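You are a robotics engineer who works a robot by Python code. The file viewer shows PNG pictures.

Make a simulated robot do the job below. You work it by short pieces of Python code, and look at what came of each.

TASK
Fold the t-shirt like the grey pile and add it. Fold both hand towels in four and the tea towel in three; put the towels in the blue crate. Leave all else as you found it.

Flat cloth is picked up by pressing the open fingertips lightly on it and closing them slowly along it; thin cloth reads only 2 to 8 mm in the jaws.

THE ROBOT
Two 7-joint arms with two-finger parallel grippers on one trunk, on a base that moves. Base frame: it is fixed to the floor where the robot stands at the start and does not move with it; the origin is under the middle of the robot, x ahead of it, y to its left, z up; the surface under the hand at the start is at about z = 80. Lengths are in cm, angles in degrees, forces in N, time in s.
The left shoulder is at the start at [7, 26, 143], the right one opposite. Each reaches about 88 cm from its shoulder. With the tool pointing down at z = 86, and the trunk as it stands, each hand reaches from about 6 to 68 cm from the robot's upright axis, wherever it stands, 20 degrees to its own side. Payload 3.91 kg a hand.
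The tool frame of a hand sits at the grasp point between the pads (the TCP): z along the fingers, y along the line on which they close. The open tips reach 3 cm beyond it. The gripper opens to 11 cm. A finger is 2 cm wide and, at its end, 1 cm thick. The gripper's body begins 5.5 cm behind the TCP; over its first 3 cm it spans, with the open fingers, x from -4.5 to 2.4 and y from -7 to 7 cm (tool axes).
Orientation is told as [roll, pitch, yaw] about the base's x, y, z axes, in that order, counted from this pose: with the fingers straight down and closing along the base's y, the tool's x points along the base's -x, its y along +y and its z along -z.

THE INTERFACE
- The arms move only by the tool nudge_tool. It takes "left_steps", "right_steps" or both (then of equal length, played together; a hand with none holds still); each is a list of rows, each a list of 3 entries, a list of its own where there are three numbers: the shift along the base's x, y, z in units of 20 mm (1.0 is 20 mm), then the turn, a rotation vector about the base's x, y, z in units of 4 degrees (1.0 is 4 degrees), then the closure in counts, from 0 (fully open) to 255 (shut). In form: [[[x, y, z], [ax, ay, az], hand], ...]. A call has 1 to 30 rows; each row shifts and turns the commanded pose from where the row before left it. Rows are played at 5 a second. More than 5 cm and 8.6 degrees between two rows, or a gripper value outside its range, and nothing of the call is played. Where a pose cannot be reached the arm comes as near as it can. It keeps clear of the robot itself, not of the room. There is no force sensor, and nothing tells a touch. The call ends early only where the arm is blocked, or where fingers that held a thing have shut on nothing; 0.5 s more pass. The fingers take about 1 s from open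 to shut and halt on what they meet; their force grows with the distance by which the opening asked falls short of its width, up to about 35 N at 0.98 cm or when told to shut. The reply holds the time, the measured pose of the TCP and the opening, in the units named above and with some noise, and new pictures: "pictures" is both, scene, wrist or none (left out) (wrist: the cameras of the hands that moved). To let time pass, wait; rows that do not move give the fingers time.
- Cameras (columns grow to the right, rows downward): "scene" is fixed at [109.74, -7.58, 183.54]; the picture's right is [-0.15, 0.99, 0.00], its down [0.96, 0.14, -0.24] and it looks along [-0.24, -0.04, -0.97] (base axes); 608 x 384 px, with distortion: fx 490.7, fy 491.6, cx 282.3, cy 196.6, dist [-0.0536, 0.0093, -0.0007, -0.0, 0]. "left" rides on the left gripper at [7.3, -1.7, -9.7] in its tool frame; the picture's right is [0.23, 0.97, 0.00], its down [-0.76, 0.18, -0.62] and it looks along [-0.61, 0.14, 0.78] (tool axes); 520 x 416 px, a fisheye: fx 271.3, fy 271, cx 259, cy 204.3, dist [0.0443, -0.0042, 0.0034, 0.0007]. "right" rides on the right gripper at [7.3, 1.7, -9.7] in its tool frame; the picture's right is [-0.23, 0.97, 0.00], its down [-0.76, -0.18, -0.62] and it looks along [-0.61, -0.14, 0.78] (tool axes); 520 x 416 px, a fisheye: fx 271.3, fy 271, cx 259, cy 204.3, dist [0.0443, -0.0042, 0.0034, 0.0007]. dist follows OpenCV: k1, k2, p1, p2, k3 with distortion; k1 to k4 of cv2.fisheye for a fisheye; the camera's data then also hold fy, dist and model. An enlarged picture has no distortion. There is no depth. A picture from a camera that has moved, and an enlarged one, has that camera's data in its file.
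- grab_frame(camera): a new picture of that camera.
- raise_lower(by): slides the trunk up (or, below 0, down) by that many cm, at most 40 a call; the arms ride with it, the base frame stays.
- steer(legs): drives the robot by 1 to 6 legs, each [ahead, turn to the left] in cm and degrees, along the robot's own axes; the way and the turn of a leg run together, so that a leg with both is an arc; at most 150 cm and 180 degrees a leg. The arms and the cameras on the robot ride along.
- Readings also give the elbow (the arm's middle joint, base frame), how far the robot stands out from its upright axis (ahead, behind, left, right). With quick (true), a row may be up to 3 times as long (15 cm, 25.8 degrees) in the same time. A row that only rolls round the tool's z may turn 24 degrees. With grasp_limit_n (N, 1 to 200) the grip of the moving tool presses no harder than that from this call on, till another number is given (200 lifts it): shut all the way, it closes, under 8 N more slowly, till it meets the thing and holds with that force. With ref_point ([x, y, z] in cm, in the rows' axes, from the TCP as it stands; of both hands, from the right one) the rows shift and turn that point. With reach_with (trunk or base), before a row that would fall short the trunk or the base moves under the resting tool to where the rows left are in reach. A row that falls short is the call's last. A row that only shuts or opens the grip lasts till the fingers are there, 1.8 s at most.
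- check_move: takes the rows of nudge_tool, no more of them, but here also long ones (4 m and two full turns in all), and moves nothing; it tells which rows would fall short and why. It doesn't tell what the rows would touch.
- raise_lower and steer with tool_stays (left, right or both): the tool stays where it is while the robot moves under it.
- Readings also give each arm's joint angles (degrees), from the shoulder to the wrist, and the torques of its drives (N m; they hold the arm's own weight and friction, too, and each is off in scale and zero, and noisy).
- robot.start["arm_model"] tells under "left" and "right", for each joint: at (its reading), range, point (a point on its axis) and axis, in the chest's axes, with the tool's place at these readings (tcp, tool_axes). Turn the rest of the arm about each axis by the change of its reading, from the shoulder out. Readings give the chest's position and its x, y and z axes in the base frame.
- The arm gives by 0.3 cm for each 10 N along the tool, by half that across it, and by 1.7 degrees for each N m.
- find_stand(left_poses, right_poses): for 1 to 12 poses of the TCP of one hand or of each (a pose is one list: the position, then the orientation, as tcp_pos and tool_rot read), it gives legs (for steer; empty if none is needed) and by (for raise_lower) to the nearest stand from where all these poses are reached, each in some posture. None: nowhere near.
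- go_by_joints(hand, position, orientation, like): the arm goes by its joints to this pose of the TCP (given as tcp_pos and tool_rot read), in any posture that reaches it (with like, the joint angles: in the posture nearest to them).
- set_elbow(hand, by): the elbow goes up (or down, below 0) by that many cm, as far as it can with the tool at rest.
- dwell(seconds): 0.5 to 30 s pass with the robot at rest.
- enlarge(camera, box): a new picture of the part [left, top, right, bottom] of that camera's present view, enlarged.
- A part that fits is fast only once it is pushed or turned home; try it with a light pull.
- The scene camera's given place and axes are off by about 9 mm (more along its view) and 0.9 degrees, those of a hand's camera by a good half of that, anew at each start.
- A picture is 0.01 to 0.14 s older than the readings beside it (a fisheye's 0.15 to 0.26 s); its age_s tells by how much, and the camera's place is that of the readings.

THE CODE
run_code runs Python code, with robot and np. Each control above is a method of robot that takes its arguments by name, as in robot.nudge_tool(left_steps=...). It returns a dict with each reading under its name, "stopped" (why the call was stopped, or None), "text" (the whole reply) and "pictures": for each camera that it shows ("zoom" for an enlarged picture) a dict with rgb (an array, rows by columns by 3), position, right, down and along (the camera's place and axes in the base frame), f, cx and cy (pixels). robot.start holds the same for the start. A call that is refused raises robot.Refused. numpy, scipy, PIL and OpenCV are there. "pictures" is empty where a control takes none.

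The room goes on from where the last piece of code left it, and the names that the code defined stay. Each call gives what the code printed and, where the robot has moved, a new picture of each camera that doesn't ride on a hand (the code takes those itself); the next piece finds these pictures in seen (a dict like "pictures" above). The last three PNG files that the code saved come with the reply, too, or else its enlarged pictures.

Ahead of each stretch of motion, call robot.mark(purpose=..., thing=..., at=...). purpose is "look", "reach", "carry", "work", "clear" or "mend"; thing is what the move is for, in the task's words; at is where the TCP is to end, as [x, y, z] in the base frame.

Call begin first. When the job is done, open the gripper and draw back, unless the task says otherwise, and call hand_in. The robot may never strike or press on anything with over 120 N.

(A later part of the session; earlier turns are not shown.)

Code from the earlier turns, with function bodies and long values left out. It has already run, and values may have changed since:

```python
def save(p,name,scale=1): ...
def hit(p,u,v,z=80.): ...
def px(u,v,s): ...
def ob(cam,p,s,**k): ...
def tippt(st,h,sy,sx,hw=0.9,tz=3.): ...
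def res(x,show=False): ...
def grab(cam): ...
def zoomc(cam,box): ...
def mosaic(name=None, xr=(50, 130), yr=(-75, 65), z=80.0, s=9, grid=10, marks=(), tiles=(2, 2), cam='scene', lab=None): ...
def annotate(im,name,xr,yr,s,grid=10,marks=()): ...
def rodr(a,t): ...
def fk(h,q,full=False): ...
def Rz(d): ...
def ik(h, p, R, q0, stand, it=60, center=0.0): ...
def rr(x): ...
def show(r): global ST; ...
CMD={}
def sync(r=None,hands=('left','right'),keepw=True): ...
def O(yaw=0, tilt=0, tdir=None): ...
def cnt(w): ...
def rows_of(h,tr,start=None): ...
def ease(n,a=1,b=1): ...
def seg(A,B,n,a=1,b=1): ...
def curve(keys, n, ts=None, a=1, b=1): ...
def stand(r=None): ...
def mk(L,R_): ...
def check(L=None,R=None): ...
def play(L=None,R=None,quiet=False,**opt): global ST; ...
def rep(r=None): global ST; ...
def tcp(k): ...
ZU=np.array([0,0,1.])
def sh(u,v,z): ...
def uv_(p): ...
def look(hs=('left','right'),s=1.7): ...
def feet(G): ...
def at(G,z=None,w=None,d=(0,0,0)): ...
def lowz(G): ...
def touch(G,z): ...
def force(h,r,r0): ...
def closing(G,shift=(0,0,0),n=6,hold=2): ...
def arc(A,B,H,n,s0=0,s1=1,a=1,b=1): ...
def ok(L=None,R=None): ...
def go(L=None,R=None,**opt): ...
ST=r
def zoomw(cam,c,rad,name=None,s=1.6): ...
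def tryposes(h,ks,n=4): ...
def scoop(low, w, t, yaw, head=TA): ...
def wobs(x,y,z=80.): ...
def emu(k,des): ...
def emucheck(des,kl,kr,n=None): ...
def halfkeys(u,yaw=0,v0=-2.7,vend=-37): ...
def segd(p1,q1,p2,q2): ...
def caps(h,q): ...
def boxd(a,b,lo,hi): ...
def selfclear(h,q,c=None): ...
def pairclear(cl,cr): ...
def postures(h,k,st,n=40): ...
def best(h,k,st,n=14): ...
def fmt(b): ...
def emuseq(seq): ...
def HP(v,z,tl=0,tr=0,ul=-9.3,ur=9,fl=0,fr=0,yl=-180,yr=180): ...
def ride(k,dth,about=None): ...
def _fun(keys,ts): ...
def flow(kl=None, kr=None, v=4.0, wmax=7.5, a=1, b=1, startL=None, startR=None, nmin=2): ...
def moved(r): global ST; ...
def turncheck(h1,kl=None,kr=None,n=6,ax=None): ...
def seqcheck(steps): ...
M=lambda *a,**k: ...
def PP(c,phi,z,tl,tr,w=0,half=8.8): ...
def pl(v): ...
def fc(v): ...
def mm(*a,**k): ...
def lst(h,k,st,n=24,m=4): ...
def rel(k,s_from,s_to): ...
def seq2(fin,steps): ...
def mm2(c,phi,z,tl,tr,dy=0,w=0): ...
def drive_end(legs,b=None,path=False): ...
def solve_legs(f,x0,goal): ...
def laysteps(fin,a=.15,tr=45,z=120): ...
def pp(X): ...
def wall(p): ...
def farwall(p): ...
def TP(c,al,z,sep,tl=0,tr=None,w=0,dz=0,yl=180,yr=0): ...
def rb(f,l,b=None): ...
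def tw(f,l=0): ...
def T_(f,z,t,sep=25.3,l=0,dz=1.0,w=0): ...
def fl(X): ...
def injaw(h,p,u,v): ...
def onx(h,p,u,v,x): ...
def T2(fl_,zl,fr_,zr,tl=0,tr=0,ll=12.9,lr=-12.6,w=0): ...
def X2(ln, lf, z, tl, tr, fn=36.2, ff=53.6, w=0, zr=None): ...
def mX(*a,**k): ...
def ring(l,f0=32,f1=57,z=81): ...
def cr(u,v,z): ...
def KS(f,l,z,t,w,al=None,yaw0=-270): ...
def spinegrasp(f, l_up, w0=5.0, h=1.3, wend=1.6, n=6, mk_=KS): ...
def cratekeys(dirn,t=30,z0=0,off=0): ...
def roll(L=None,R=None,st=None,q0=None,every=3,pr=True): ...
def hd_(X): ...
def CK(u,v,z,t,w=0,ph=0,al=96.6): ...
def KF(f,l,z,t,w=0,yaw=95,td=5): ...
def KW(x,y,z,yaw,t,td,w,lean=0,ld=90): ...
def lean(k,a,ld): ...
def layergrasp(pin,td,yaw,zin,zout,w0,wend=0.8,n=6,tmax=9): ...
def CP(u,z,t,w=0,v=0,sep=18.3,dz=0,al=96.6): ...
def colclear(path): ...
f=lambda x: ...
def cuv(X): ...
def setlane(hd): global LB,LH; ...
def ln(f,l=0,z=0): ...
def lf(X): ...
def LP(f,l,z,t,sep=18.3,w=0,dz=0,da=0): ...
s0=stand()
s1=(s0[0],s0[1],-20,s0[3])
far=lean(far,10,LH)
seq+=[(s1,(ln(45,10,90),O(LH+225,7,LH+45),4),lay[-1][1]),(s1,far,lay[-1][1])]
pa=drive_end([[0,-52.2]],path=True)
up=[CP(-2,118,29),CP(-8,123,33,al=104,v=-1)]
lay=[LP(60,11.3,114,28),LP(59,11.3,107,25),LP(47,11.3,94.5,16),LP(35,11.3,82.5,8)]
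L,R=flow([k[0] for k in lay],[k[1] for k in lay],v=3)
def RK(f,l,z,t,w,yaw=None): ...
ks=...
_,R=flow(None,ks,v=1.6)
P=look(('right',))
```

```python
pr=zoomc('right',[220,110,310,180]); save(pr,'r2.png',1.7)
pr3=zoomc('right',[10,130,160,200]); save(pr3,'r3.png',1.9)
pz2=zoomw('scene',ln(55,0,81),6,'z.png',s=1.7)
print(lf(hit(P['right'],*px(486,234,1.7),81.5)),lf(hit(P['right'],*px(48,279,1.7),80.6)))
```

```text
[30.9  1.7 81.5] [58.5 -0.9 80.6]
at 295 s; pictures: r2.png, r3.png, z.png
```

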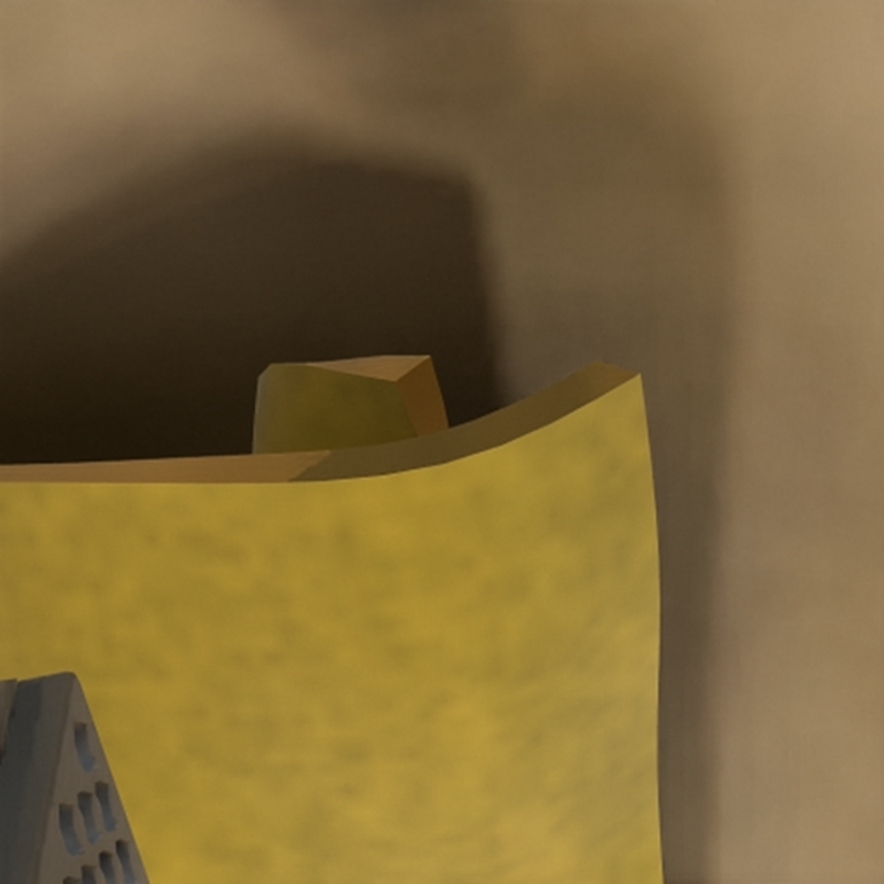

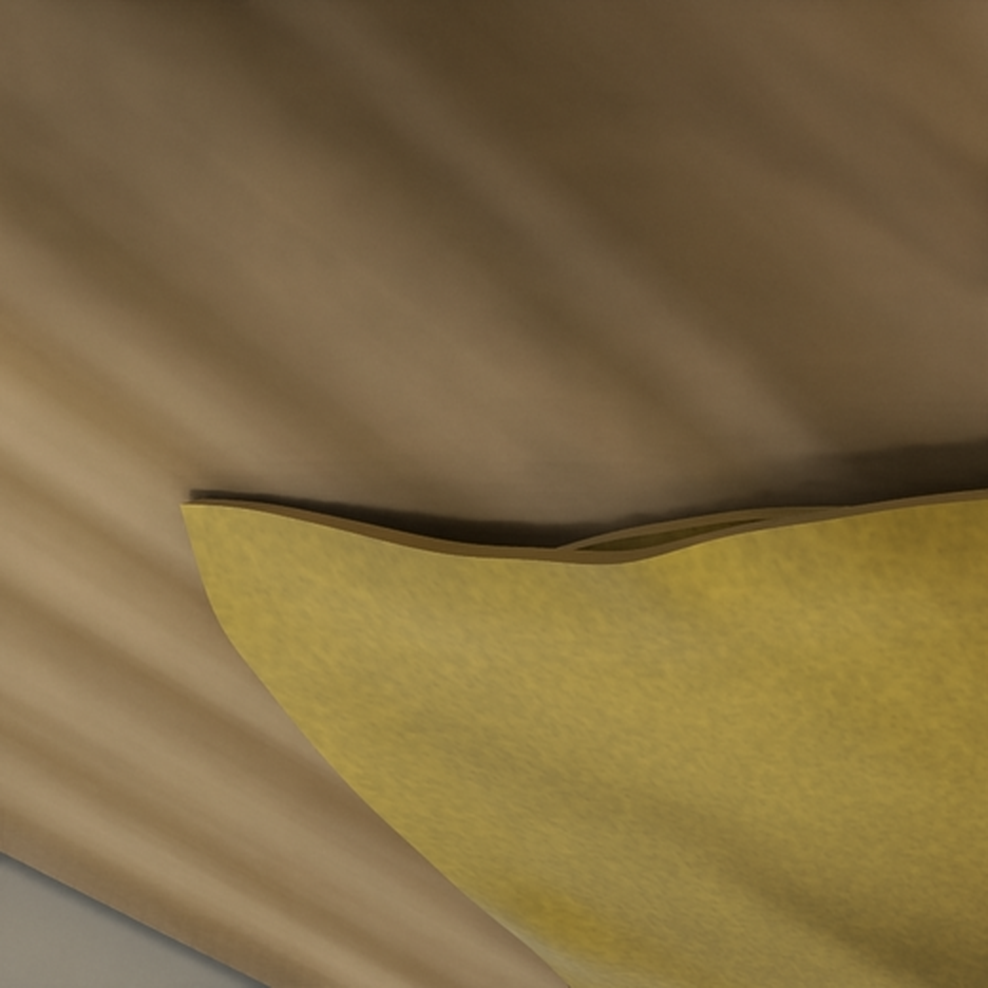

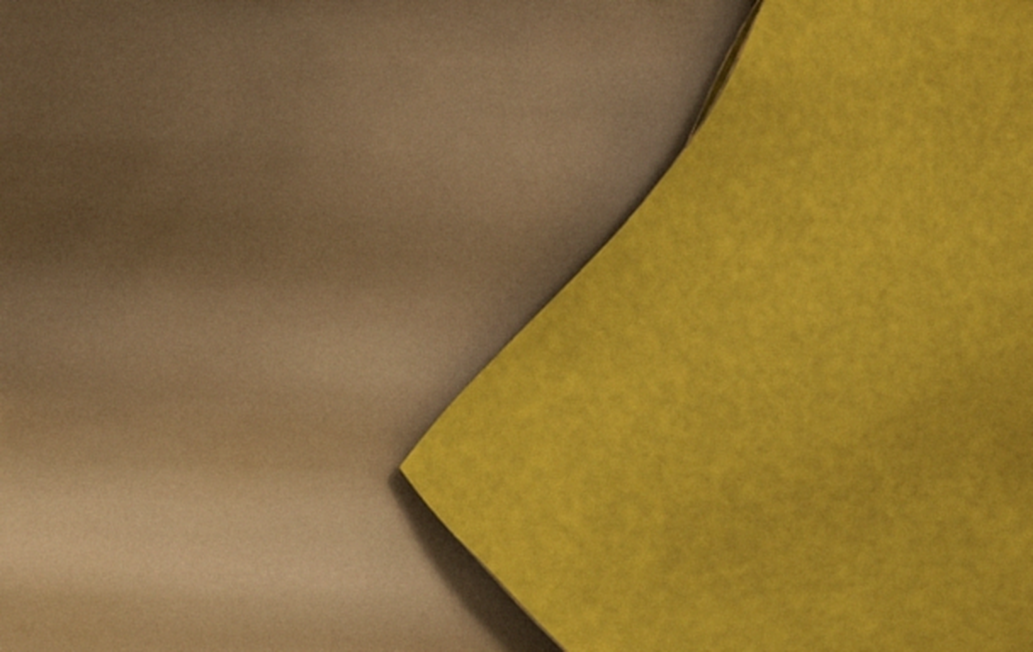

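```python
print('curl',lf(hit(pr,*px(432,356,1.7),81.0)),lf(hit(pr,*px(262,370,1.7),81.2)))
def lgrasp(pin,td,yaw,zin,zout,w0,wend=0.8,n=6,tmax=9,tmin=-12):
    out=[]; d=np.array([np.cos(np.radians(td)),np.sin(np.radians(td)),0]); pin=np.array([pin[0],pin[1],0.])
    I=lambda z:np.interp(np.arange(n+1),np.linspace(0,n,len(np.atleast_1d(z))),np.atleast_1d(z))
    for w,zi,z in zip(np.linspace(w0,wend,n+1),I(zin),I(zout)):
        t=np.clip(np.degrees(np.arcsin(np.clip((zi-z)/w,-.6,.6))),tmin,tmax); c,s=np.cos(np.radians(t)),np.sin(np.radians(t))
        out.append((pin-d*w/2*c+ZU*(z+w/2*s),O(yaw,t,td),w))
    return out
LG=lgrasp(ln(35.2,3.2),LH,LH+90,80.8,[80.8,80.85,81.15,81.45,81.55,81.6,81.6],5.1,tmin=-8)
for k in LG: print(lf(k[0]),round(k[2],1),np.round(k[1][:,2],2))
_,R=flow(None,[at(LG[0],83),LG[0]],v=1.6); R+=LG[1:]+[at(LG[-1],w=0)]*2
_,R2=flow(None,[at(LG[-1],86,w=0,d=ln(1)-ln(0))],v=1.6,startR=R[-1])
print(ok(None,R+R2)); q=roll(None,R+R2,pr=False)
```

```text
curl [32.4  1.5 81. ] [33.5  1.3 81.2]
[32.6  3.2 80.8] 5.1 [ 0.  0. -1.]
[33.   3.2 80.8] 4.4 [-0.01  0.   -1.  ]
[33.4  3.2 81. ] 3.7 [-0.09  0.03 -1.  ]
[33.7  3.2 81.2] 2.9 [-0.13  0.05 -0.99]
[34.1  3.2 81.4] 2.2 [-0.13  0.05 -0.99]
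[34.4  3.2 81.5] 1.5 [-0.13  0.05 -0.99]
[34.8  3.2 81.5] 0.8 [-0.13  0.05 -0.99]
True
worst pair 3.0 wall 52.4
at 295 s; pictures: scene
```

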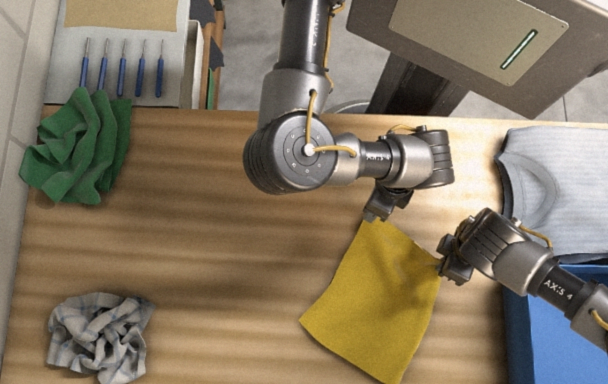

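```python
LG=lgrasp(ln(35.2,3.2),LH,LH+90,80.8,[80.8,80.9,81.3,81.6,81.7,81.7,81.7],5.1,tmin=-8)
_,R=flow(None,[at(LG[0],83),LG[0]],v=1.6); R+=LG[1:]+[at(LG[-1],w=0)]*2
_,R2=flow(None,[(ln(36,3.2,86),O(LH+90,0,LH),0)],v=1.6,startR=R[-1])
robot.mark(purpose='mend',thing='yellow hand towel (free the curled corner)',at=list(map(float,tcp(R2[-1]))))
r=go(None,R+R2)
P=look(('right',))
pr=zoomc('right',[190,70,360,200]); save(pr,'r2.png',1.7)
```

```text
t 304.2 stopped None base [52.98, 17.84, -19.9] chest z 128.25
  left tip [92.84 25.07 82.52] err [-0.   -0.09  0.02] rot [8.1, 0.0, -109.9] w 0.62 
      q [83.3, 24.2, -126.7, 129.8, -63.2, -37.0, 101.0] elb [105.5, 40.4, 122.3] tq [25.36, 0.12, 7.35, 2.63, -0.02, -0.2, 0.0]
  right tip [87.9   8.53 86.02] err [-0.01 -0.07  0.02] rot [0.1, -0.3, 70.1] w 0.79 
      q [86.7, -9.4, -114.0, 103.3, -67.5, -8.4, 111.7] elb [87.9, -13.1, 124.8] tq [21.25, -0.81, 8.21, 1.46, -0.02, 0.2, 0.12]
at 304 s; pictures: scene, r.png, r2.png
```

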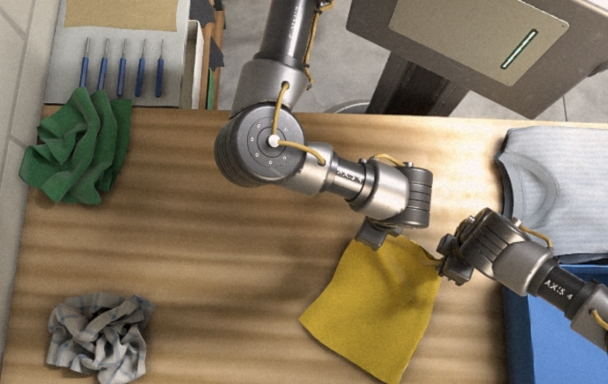

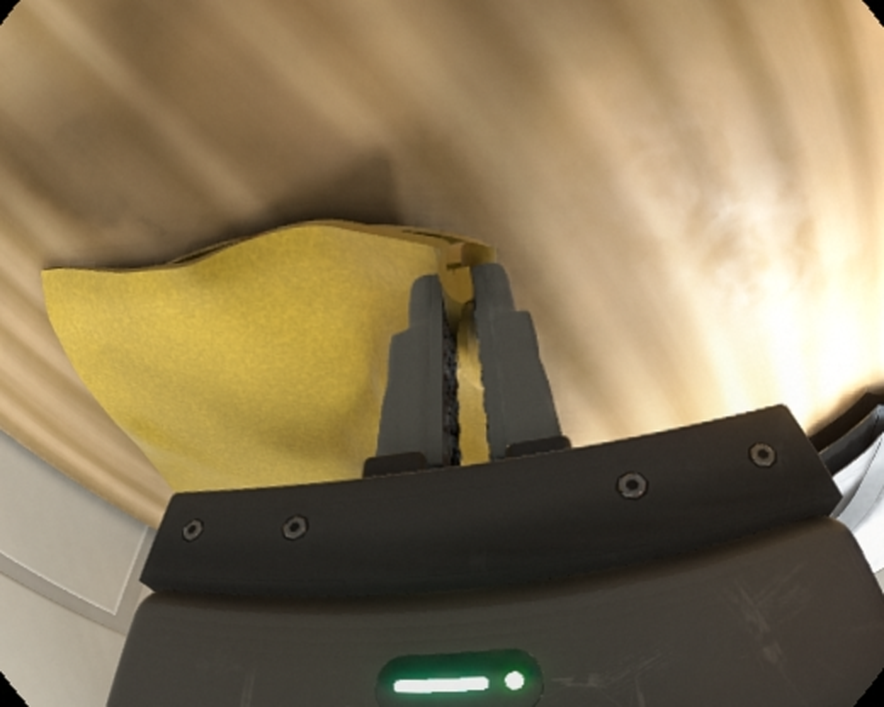

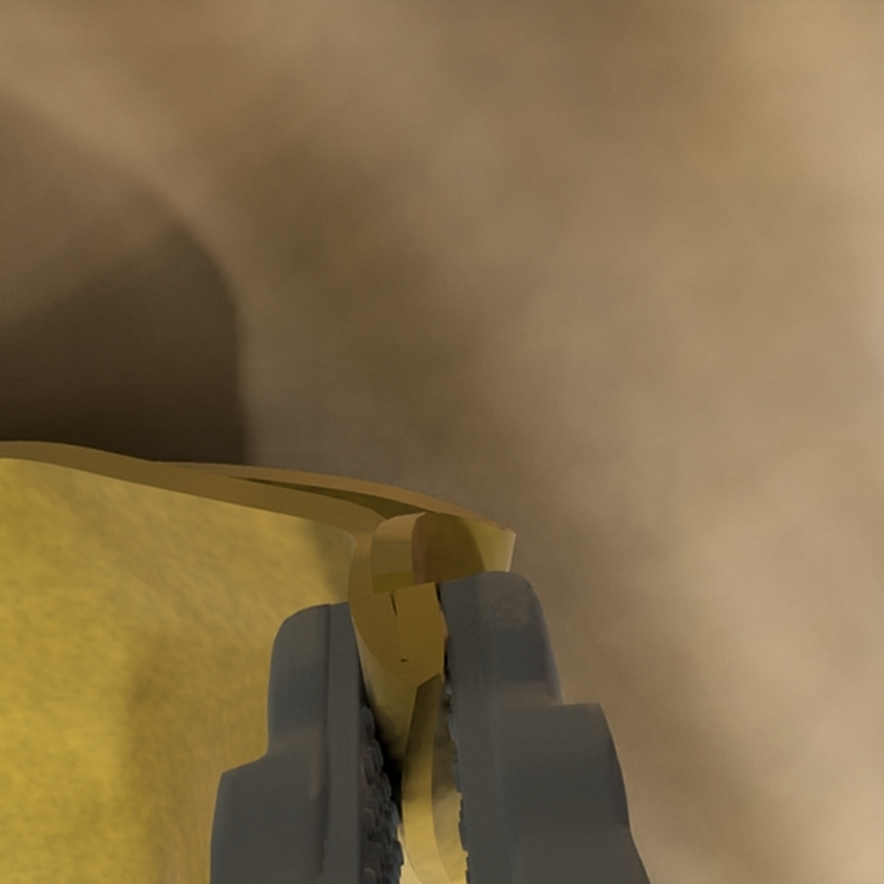

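```python
G=CMD['right']
R=[at(G,w=1.3),at(G,w=1.7),at(G,w=1.7)]
r=go(None,R)
P=look(('right',))
pr=zoomc('right',[190,70,360,200]); save(pr,'r2.png',1.7)
```

```text
t 305.2 stopped None base [52.98, 17.84, -19.9] chest z 128.25
  left tip [92.84 25.08 82.52] err [-0.   -0.08  0.02] rot [8.1, 0.0, -109.9] w 0.62 
      q [83.3, 24.2, -126.7, 129.8, -63.2, -37.0, 101.0] elb [105.5, 40.4, 122.3] tq [25.07, 0.21, 7.24, 2.6, 0.0, -0.22, -0.03]
  right tip [87.94  8.6  86.02] err [0.03 0.   0.02] rot [0.0, 0.2, 70.1] w 1.7 
      q [86.7, -9.9, -114.1, 102.9, -67.8, -8.3, 111.8] elb [88.0, -12.8, 124.9] tq [21.49, 0.08, 7.43, 1.96, 0.04, 0.13, 0.14]
at 305 s; pictures: scene, r.png, r2.png
```

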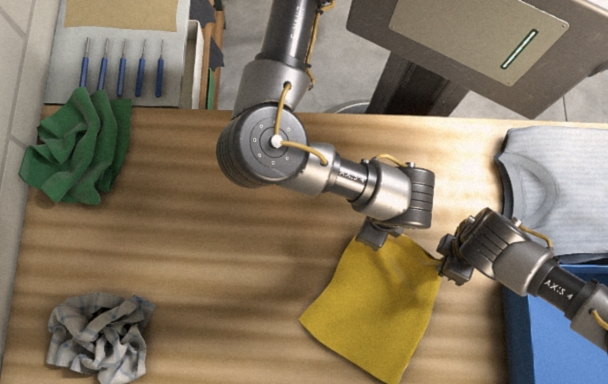

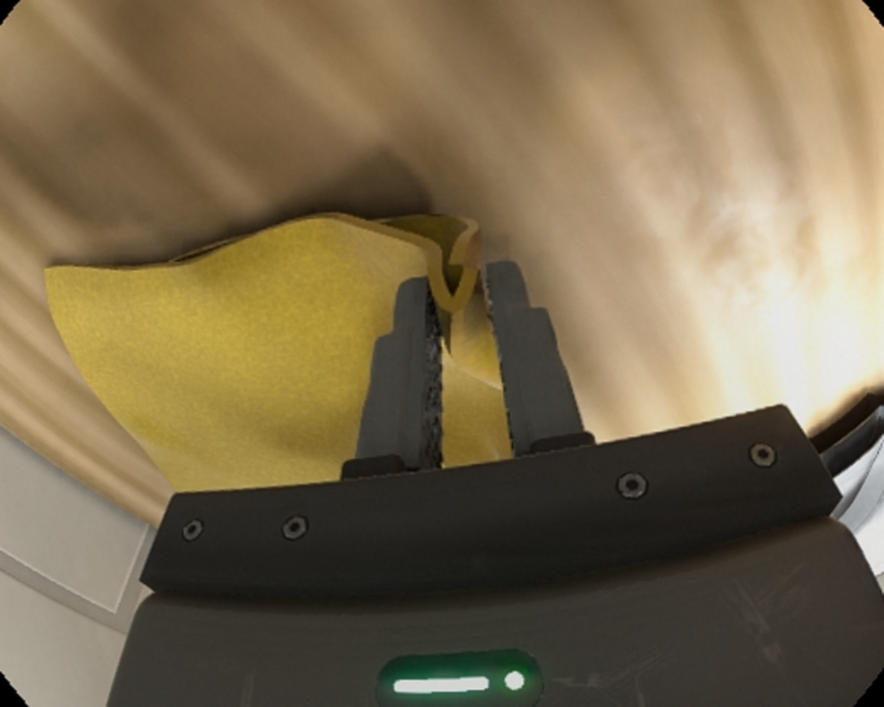

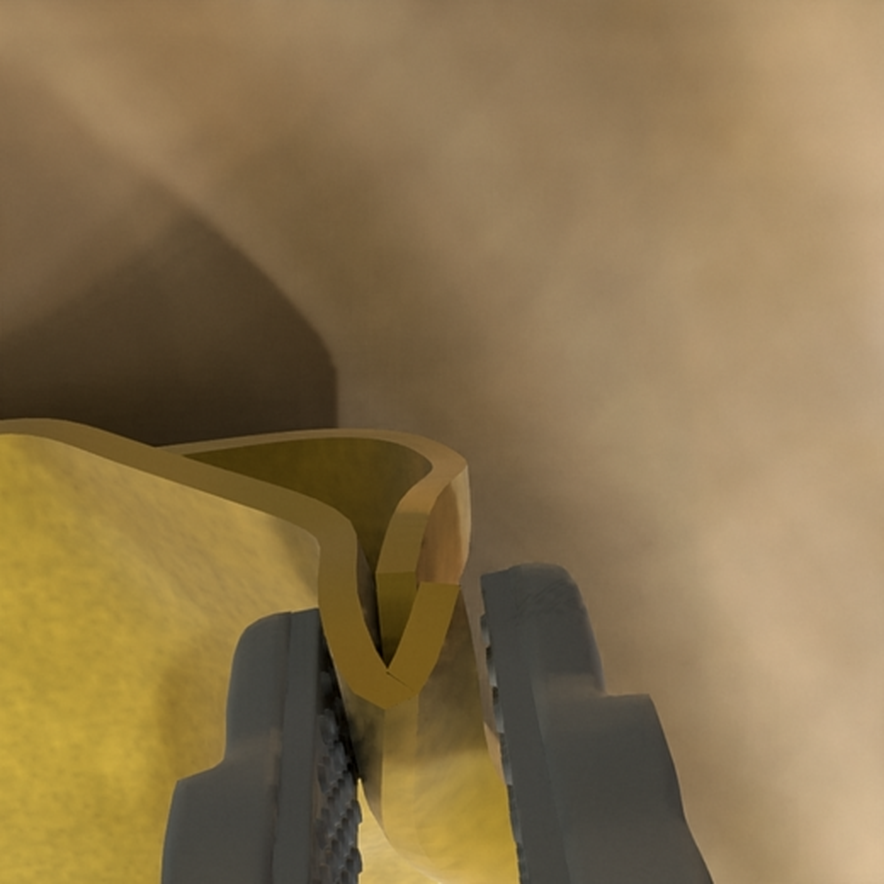

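```python
_,R=flow(None,[RK(35.2,3.1,86,1,3.2),RK(33,3,85.8,5,4.6),RK(31.5,3,85,8,5)],v=1.5)
r=go(None,R)
P=look(('right',))
pr=zoomc('right',[190,70,360,200]); save(pr,'r2.png',1.7)
```

```text
t 306.9 stopped None base [52.98, 17.84, -19.9] chest z 128.25
  left tip [92.84 25.08 82.52] err [-0.   -0.08  0.02] rot [8.1, 0.0, -109.9] w 0.62 
      q [83.3, 24.2, -126.7, 129.8, -63.2, -37.0, 101.0] elb [105.5, 40.4, 122.3] tq [25.08, 0.4, 7.21, 2.58, 0.01, -0.2, -0.04]
  right tip [83.55  9.92 85.02] err [-0.06 -0.02  0.02] rot [-8.1, -0.1, 70.1] w 5.02 
      q [84.7, -16.4, -117.3, 112.9, -73.0, -21.0, 129.3] elb [88.0, -8.6, 123.5] tq [18.12, -1.62, 6.49, 1.66, -0.18, -0.06, 0.01]
at 307 s; pictures: scene, r.png, r2.png
```

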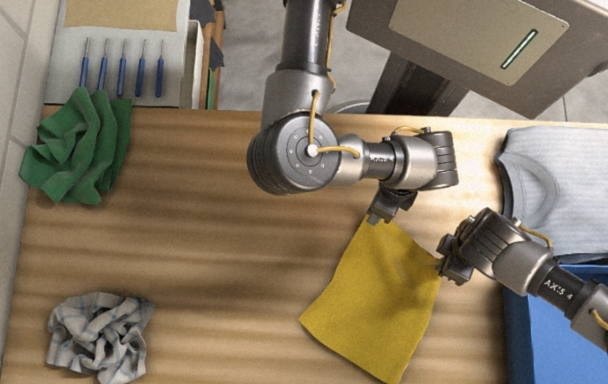

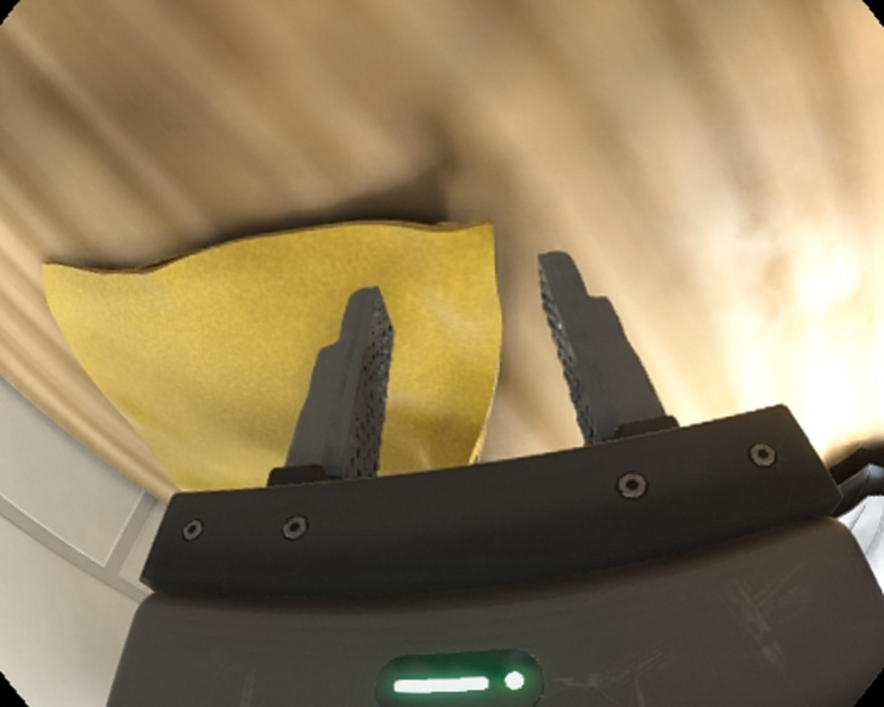

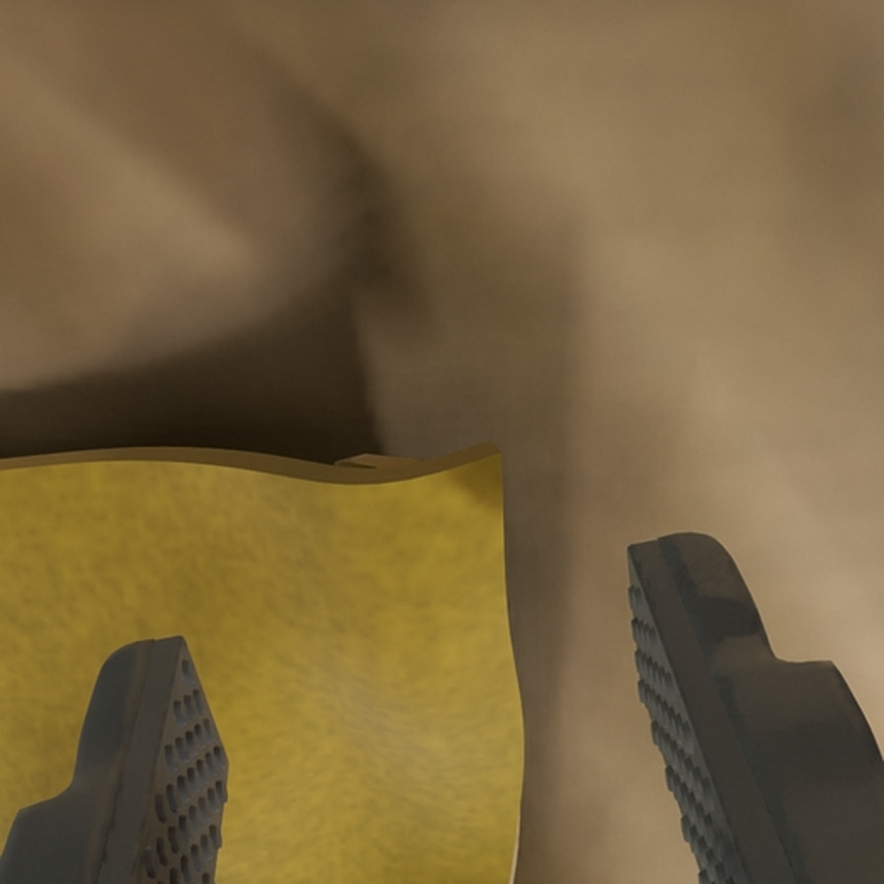

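```python
pr=zoomc('right',[235,115,300,175]); 
im=pr['rgb'].astype(float); im=np.clip((im/255)**0.6*255,0,255).astype(np.uint8)
from PIL import Image
Image.fromarray(im).resize((1040,1040),Image.BICUBIC).save('r2.png')
pz=zoomw('scene',ln(34,6,81),6,'z.png',s=1.8)
pl_=zoomc('left',[170,100,330,250]); save(pl_,'l2.png',1.7)
```

```text
at 307 s; pictures: r2.png, z.png, l2.png
```

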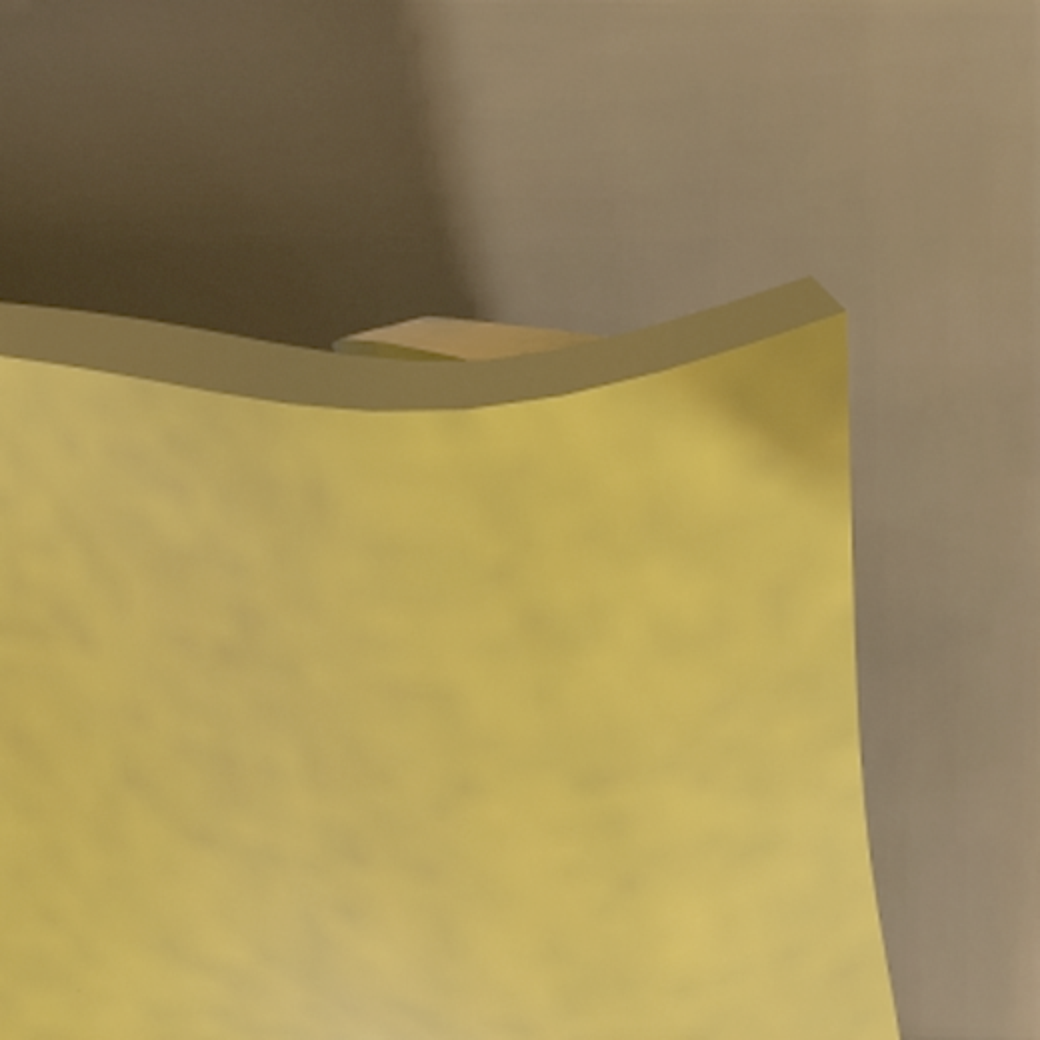

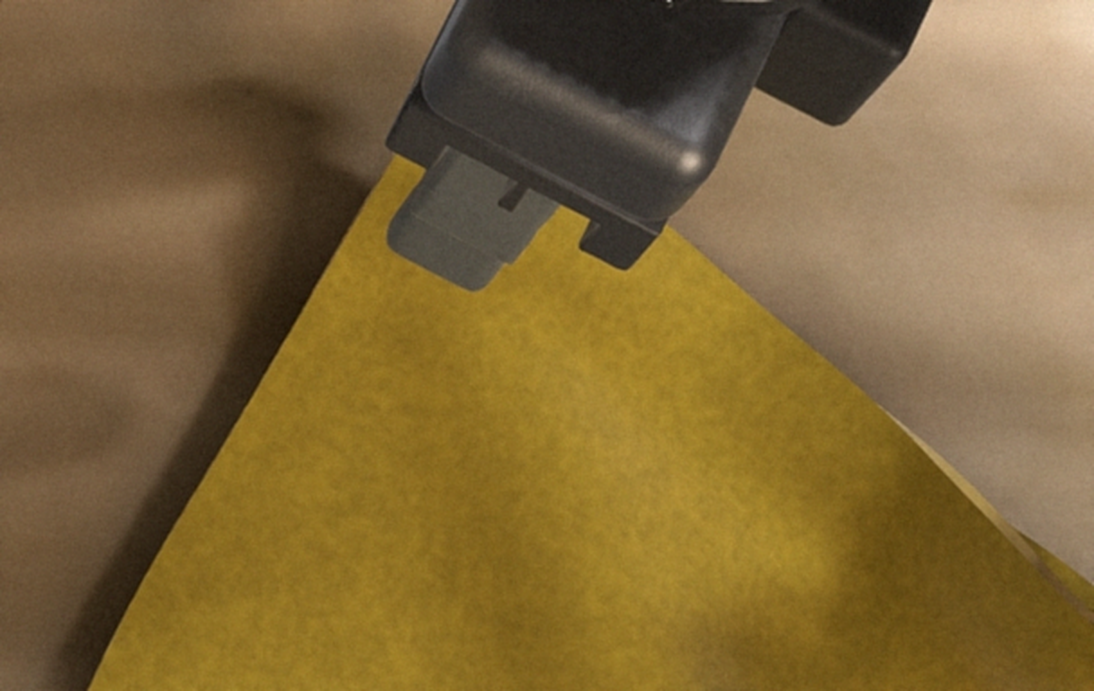

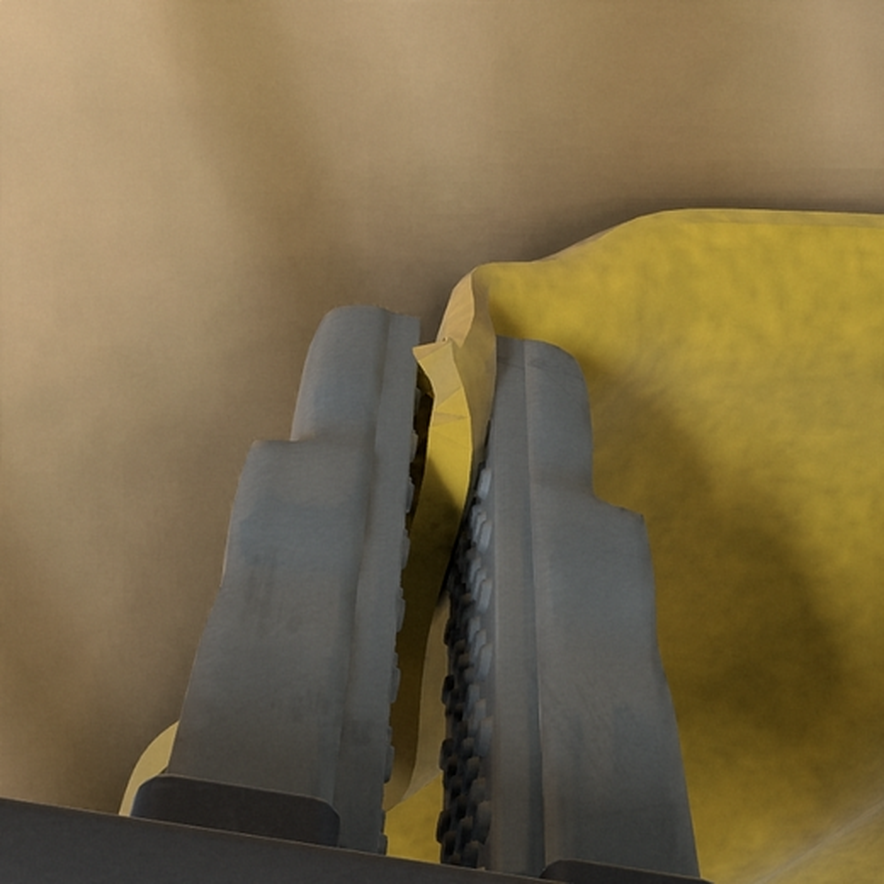

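```python
G=RK(37.4,3.6,80.55,0,4.0)
_,R=flow(None,[RK(36,3.5,84,2,4.2),at(G,82.3),G],v=1.8)
Fl=ln(1)-ln(0)
R+=closing(G,-Fl*1.55,n=5,hold=2)
_,R2=flow(None,[RK(37,3.6,86.5,0,0)],v=1.8,startR=R[-1])
robot.mark(purpose='mend',thing='yellow hand towel (free the curled corner)',at=list(map(float,tcp(R2[-1]))))
r=go(None,R+R2)
P=look(('right',))
pr=zoomc('right',[190,70,380,220]); save(pr,'r2.png',1.7)
```

```text
t 311.0 stopped None base [52.97, 17.84, -19.9] chest z 128.28
  left tip [92.84 25.05 82.52] err [-0.   -0.11  0.02] rot [8.1, 0.0, -109.9] w 0.62 
      q [83.3, 24.2, -126.7, 129.7, -63.2, -37.0, 100.9] elb [105.5, 40.4, 122.3] tq [25.14, 1.0, 7.15, 2.48, -0.1, -0.21, -0.01]
  right tip [88.96  8.58 86.53] err [-0.03 -0.05  0.03] rot [0.1, -0.3, 70.1] w 0.46 
      q [87.4, -9.6, -113.7, 101.5, -67.3, -7.0, 110.2] elb [88.0, -13.0, 125.4] tq [21.24, 0.09, 7.73, 1.49, -0.05, 0.2, 0.07]
at 311 s; pictures: scene, r.png, r2.png
```

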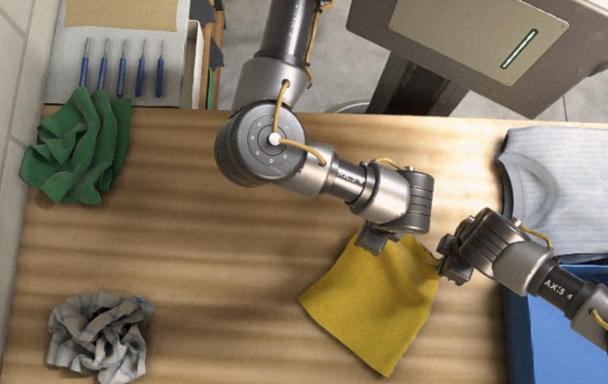

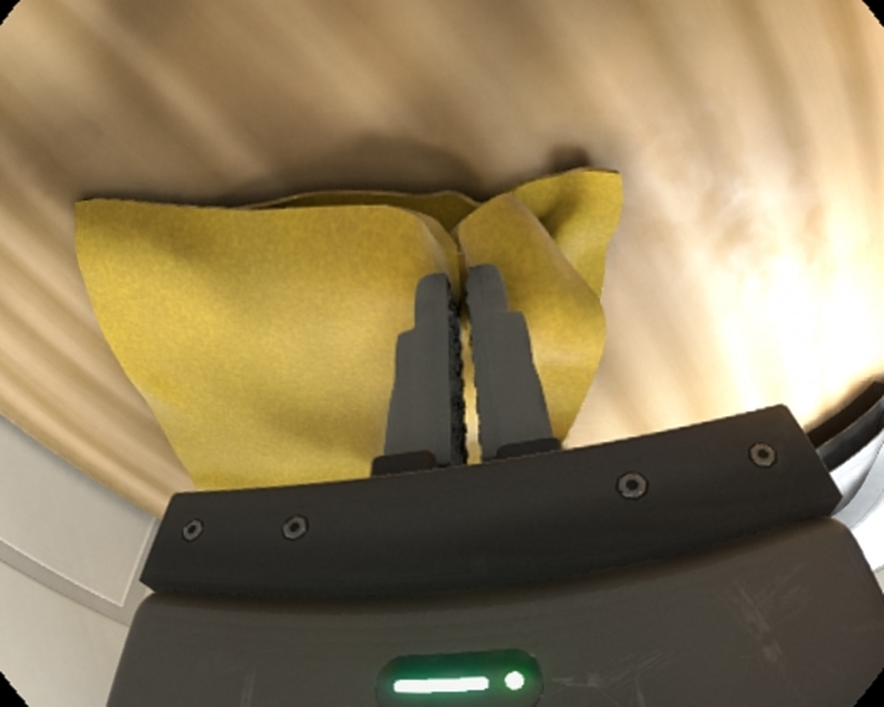

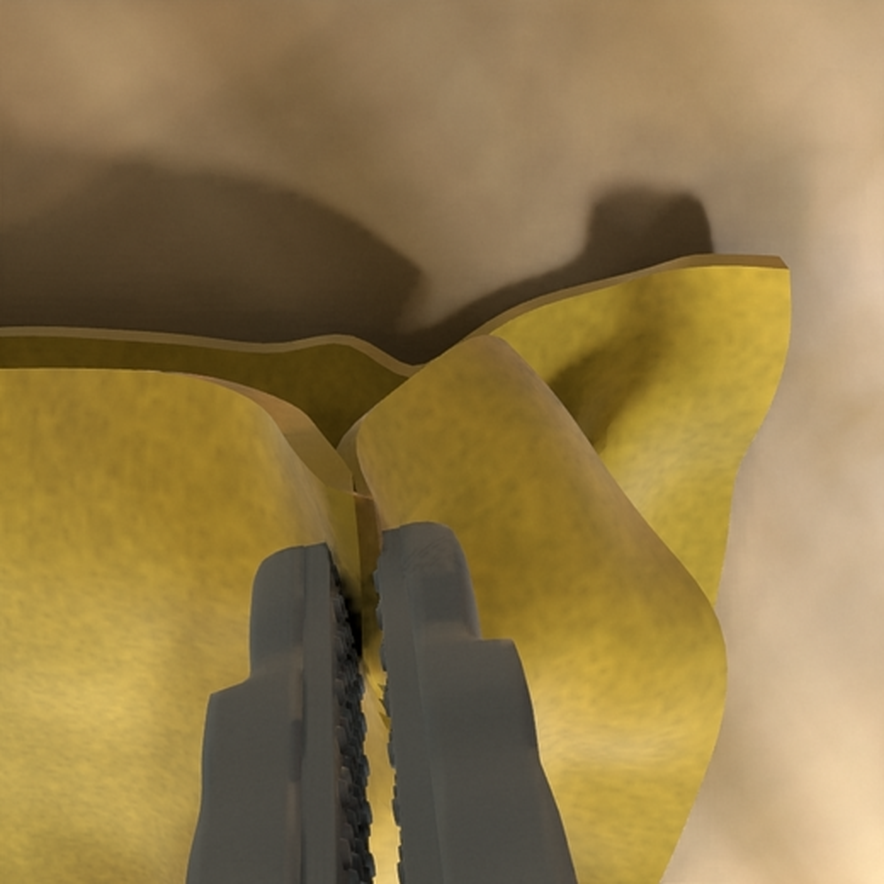

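```python
_,R=flow(None,[RK(39,4,93,4,0)],v=2)
r=go(None,R)
P=look(('right',))
pr=zoomc('right',[190,40,400,220]); save(pr,'r2.png',1.8)
```

```text
t 312.5 stopped None base [52.98, 17.84, -19.9] chest z 128.27
  left tip [92.84 25.   82.56] err [-0.01 -0.15  0.06] rot [8.1, -0.1, -109.9] w 0.62 
      q [83.3, 24.2, -126.6, 129.8, -63.1, -37.1, 100.9] elb [105.5, 40.4, 122.3] tq [24.96, 1.27, 6.24, 2.44, -0.25, -0.1, -0.07]
  right tip [91.01  8.31 92.98] err [ 0.01 -0.01 -0.02] rot [-3.7, 0.0, 70.2] w 0.43 
      q [94.9, -9.5, -108.2, 105.0, -72.0, -3.5, 113.7] elb [88.1, -13.0, 130.5] tq [21.89, 1.03, 7.22, 1.07, -0.47, 0.05, 0.04]
at 313 s; pictures: scene, r.png, r2.png
```

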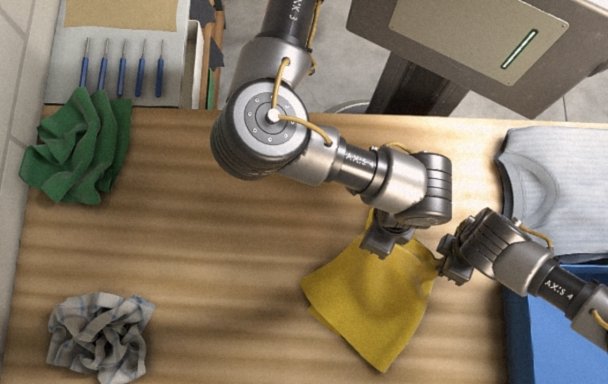

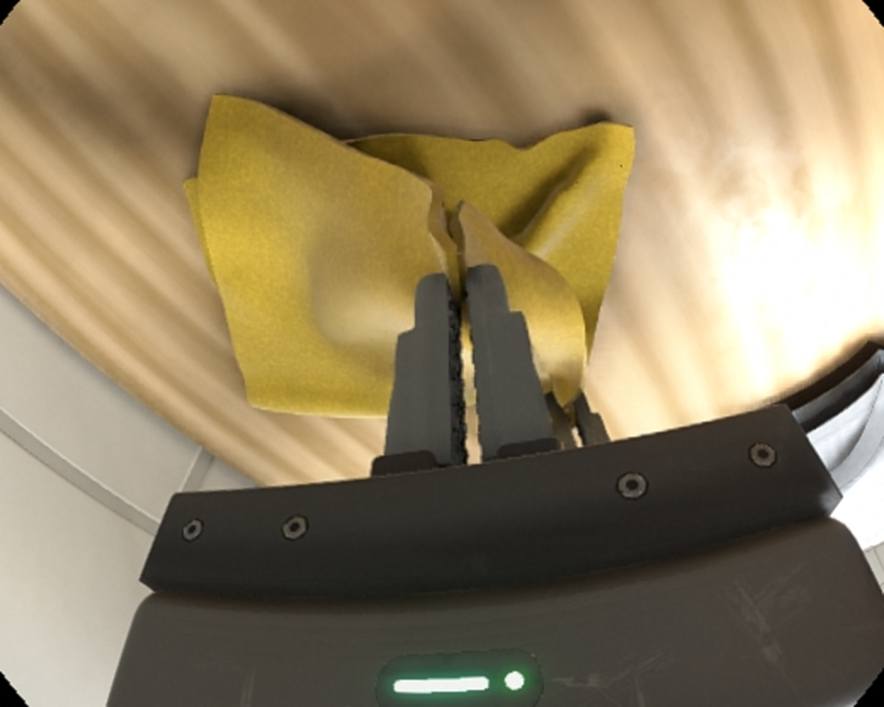

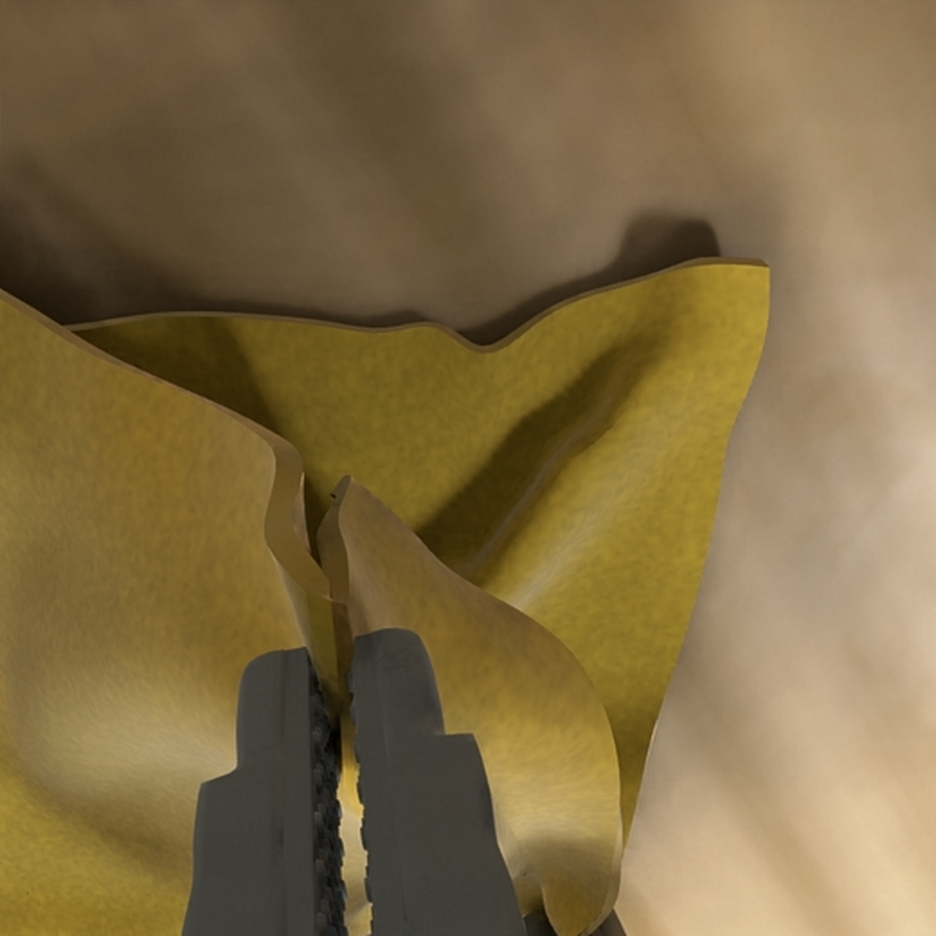

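```python
for n,uv,z in [('L2 near',(634,126),80.9),('L2 near',(634,126),80.4),('L2 far',(184,181),80.4),('L1 far',(214,95),80.6),('closed far',(252,406),80.8),('L2 edge',(600,290),80.6)]:
    print(n,lf(hit(P['right'],*px(*uv,1.7),z)))
pz=zoomw('scene',ln(42,8,81),18,'z.png',s=1.7)
print(lf(CMD['left'][0]))
```

```text
L2 near [29.8  2.4 80.9]
L2 near [29.6  2.5 80.4]
L2 far [56.4 -0.3 80.4]
L1 far [51.8 -4.5 80.6]
closed far [60.7 18.9 80.8]
L2 edge [32.2 12.6 80.6]
[35.  20.4 82.5]
at 313 s; pictures: z.png
```

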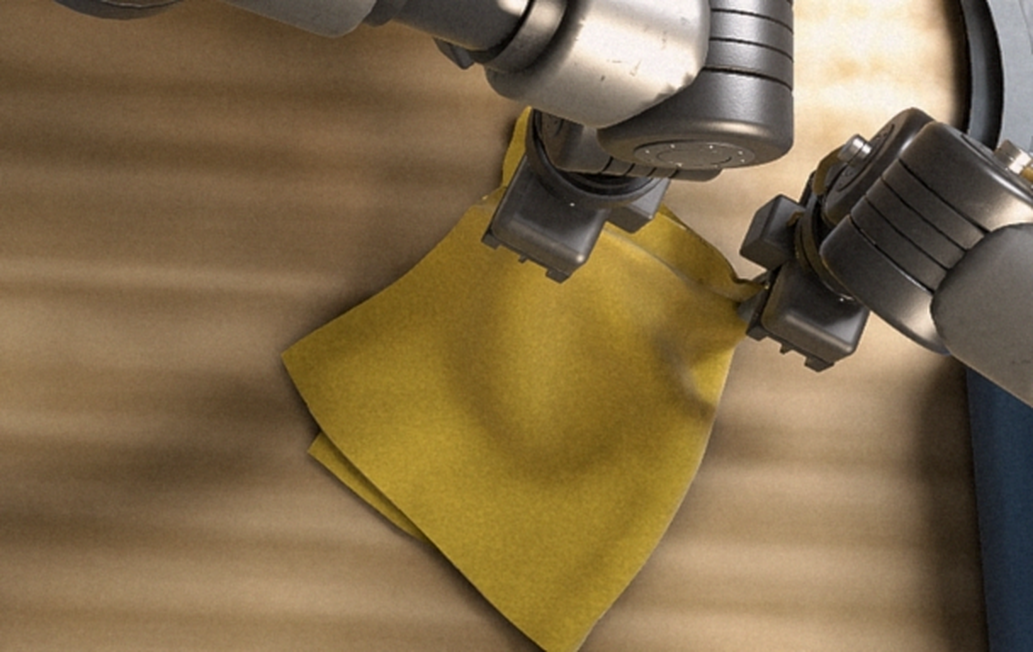

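```python
_,R=flow(None,[RK(34.5,4.1,88.5,-14,0),RK(33,4.2,85.5,-22,0),RK(33.6,4.2,83.4,-22,0),RK(34.4,4.2,82,-16,0)],v=1.8)
robot.mark(purpose='mend',thing='yellow hand towel (corner on corner)',at=list(map(float,tcp(R[-1]))))
r=go(None,R)
P=look(('right',))
pr=zoomc('right',[220,80,400,220]); save(pr,'r2.png',1.8)
```

```text
t 315.0 stopped None base [52.98, 17.84, -19.9] chest z 128.36
  left tip [92.84 25.07 82.52] err [-0.   -0.09  0.02] rot [8.1, 0.0, -109.9] w 0.62 
      q [83.2, 24.2, -126.7, 129.6, -63.1, -37.1, 100.8] elb [105.5, 40.4, 122.3] tq [24.6, 0.9, 7.43, 2.58, 0.01, -0.25, -0.04]
  right tip [86.72 10.05 82.08] err [-0.03 -0.03  0.08] rot [16.1, 0.0, 70.1] w 0.43 
      q [79.9, -9.4, -115.0, 87.5, -64.2, 6.9, 97.1] elb [87.3, -13.0, 120.6] tq [21.45, -0.76, 6.61, 1.52, 0.18, 0.29, 0.01]
at 315 s; pictures: scene, r.png, r2.png
```

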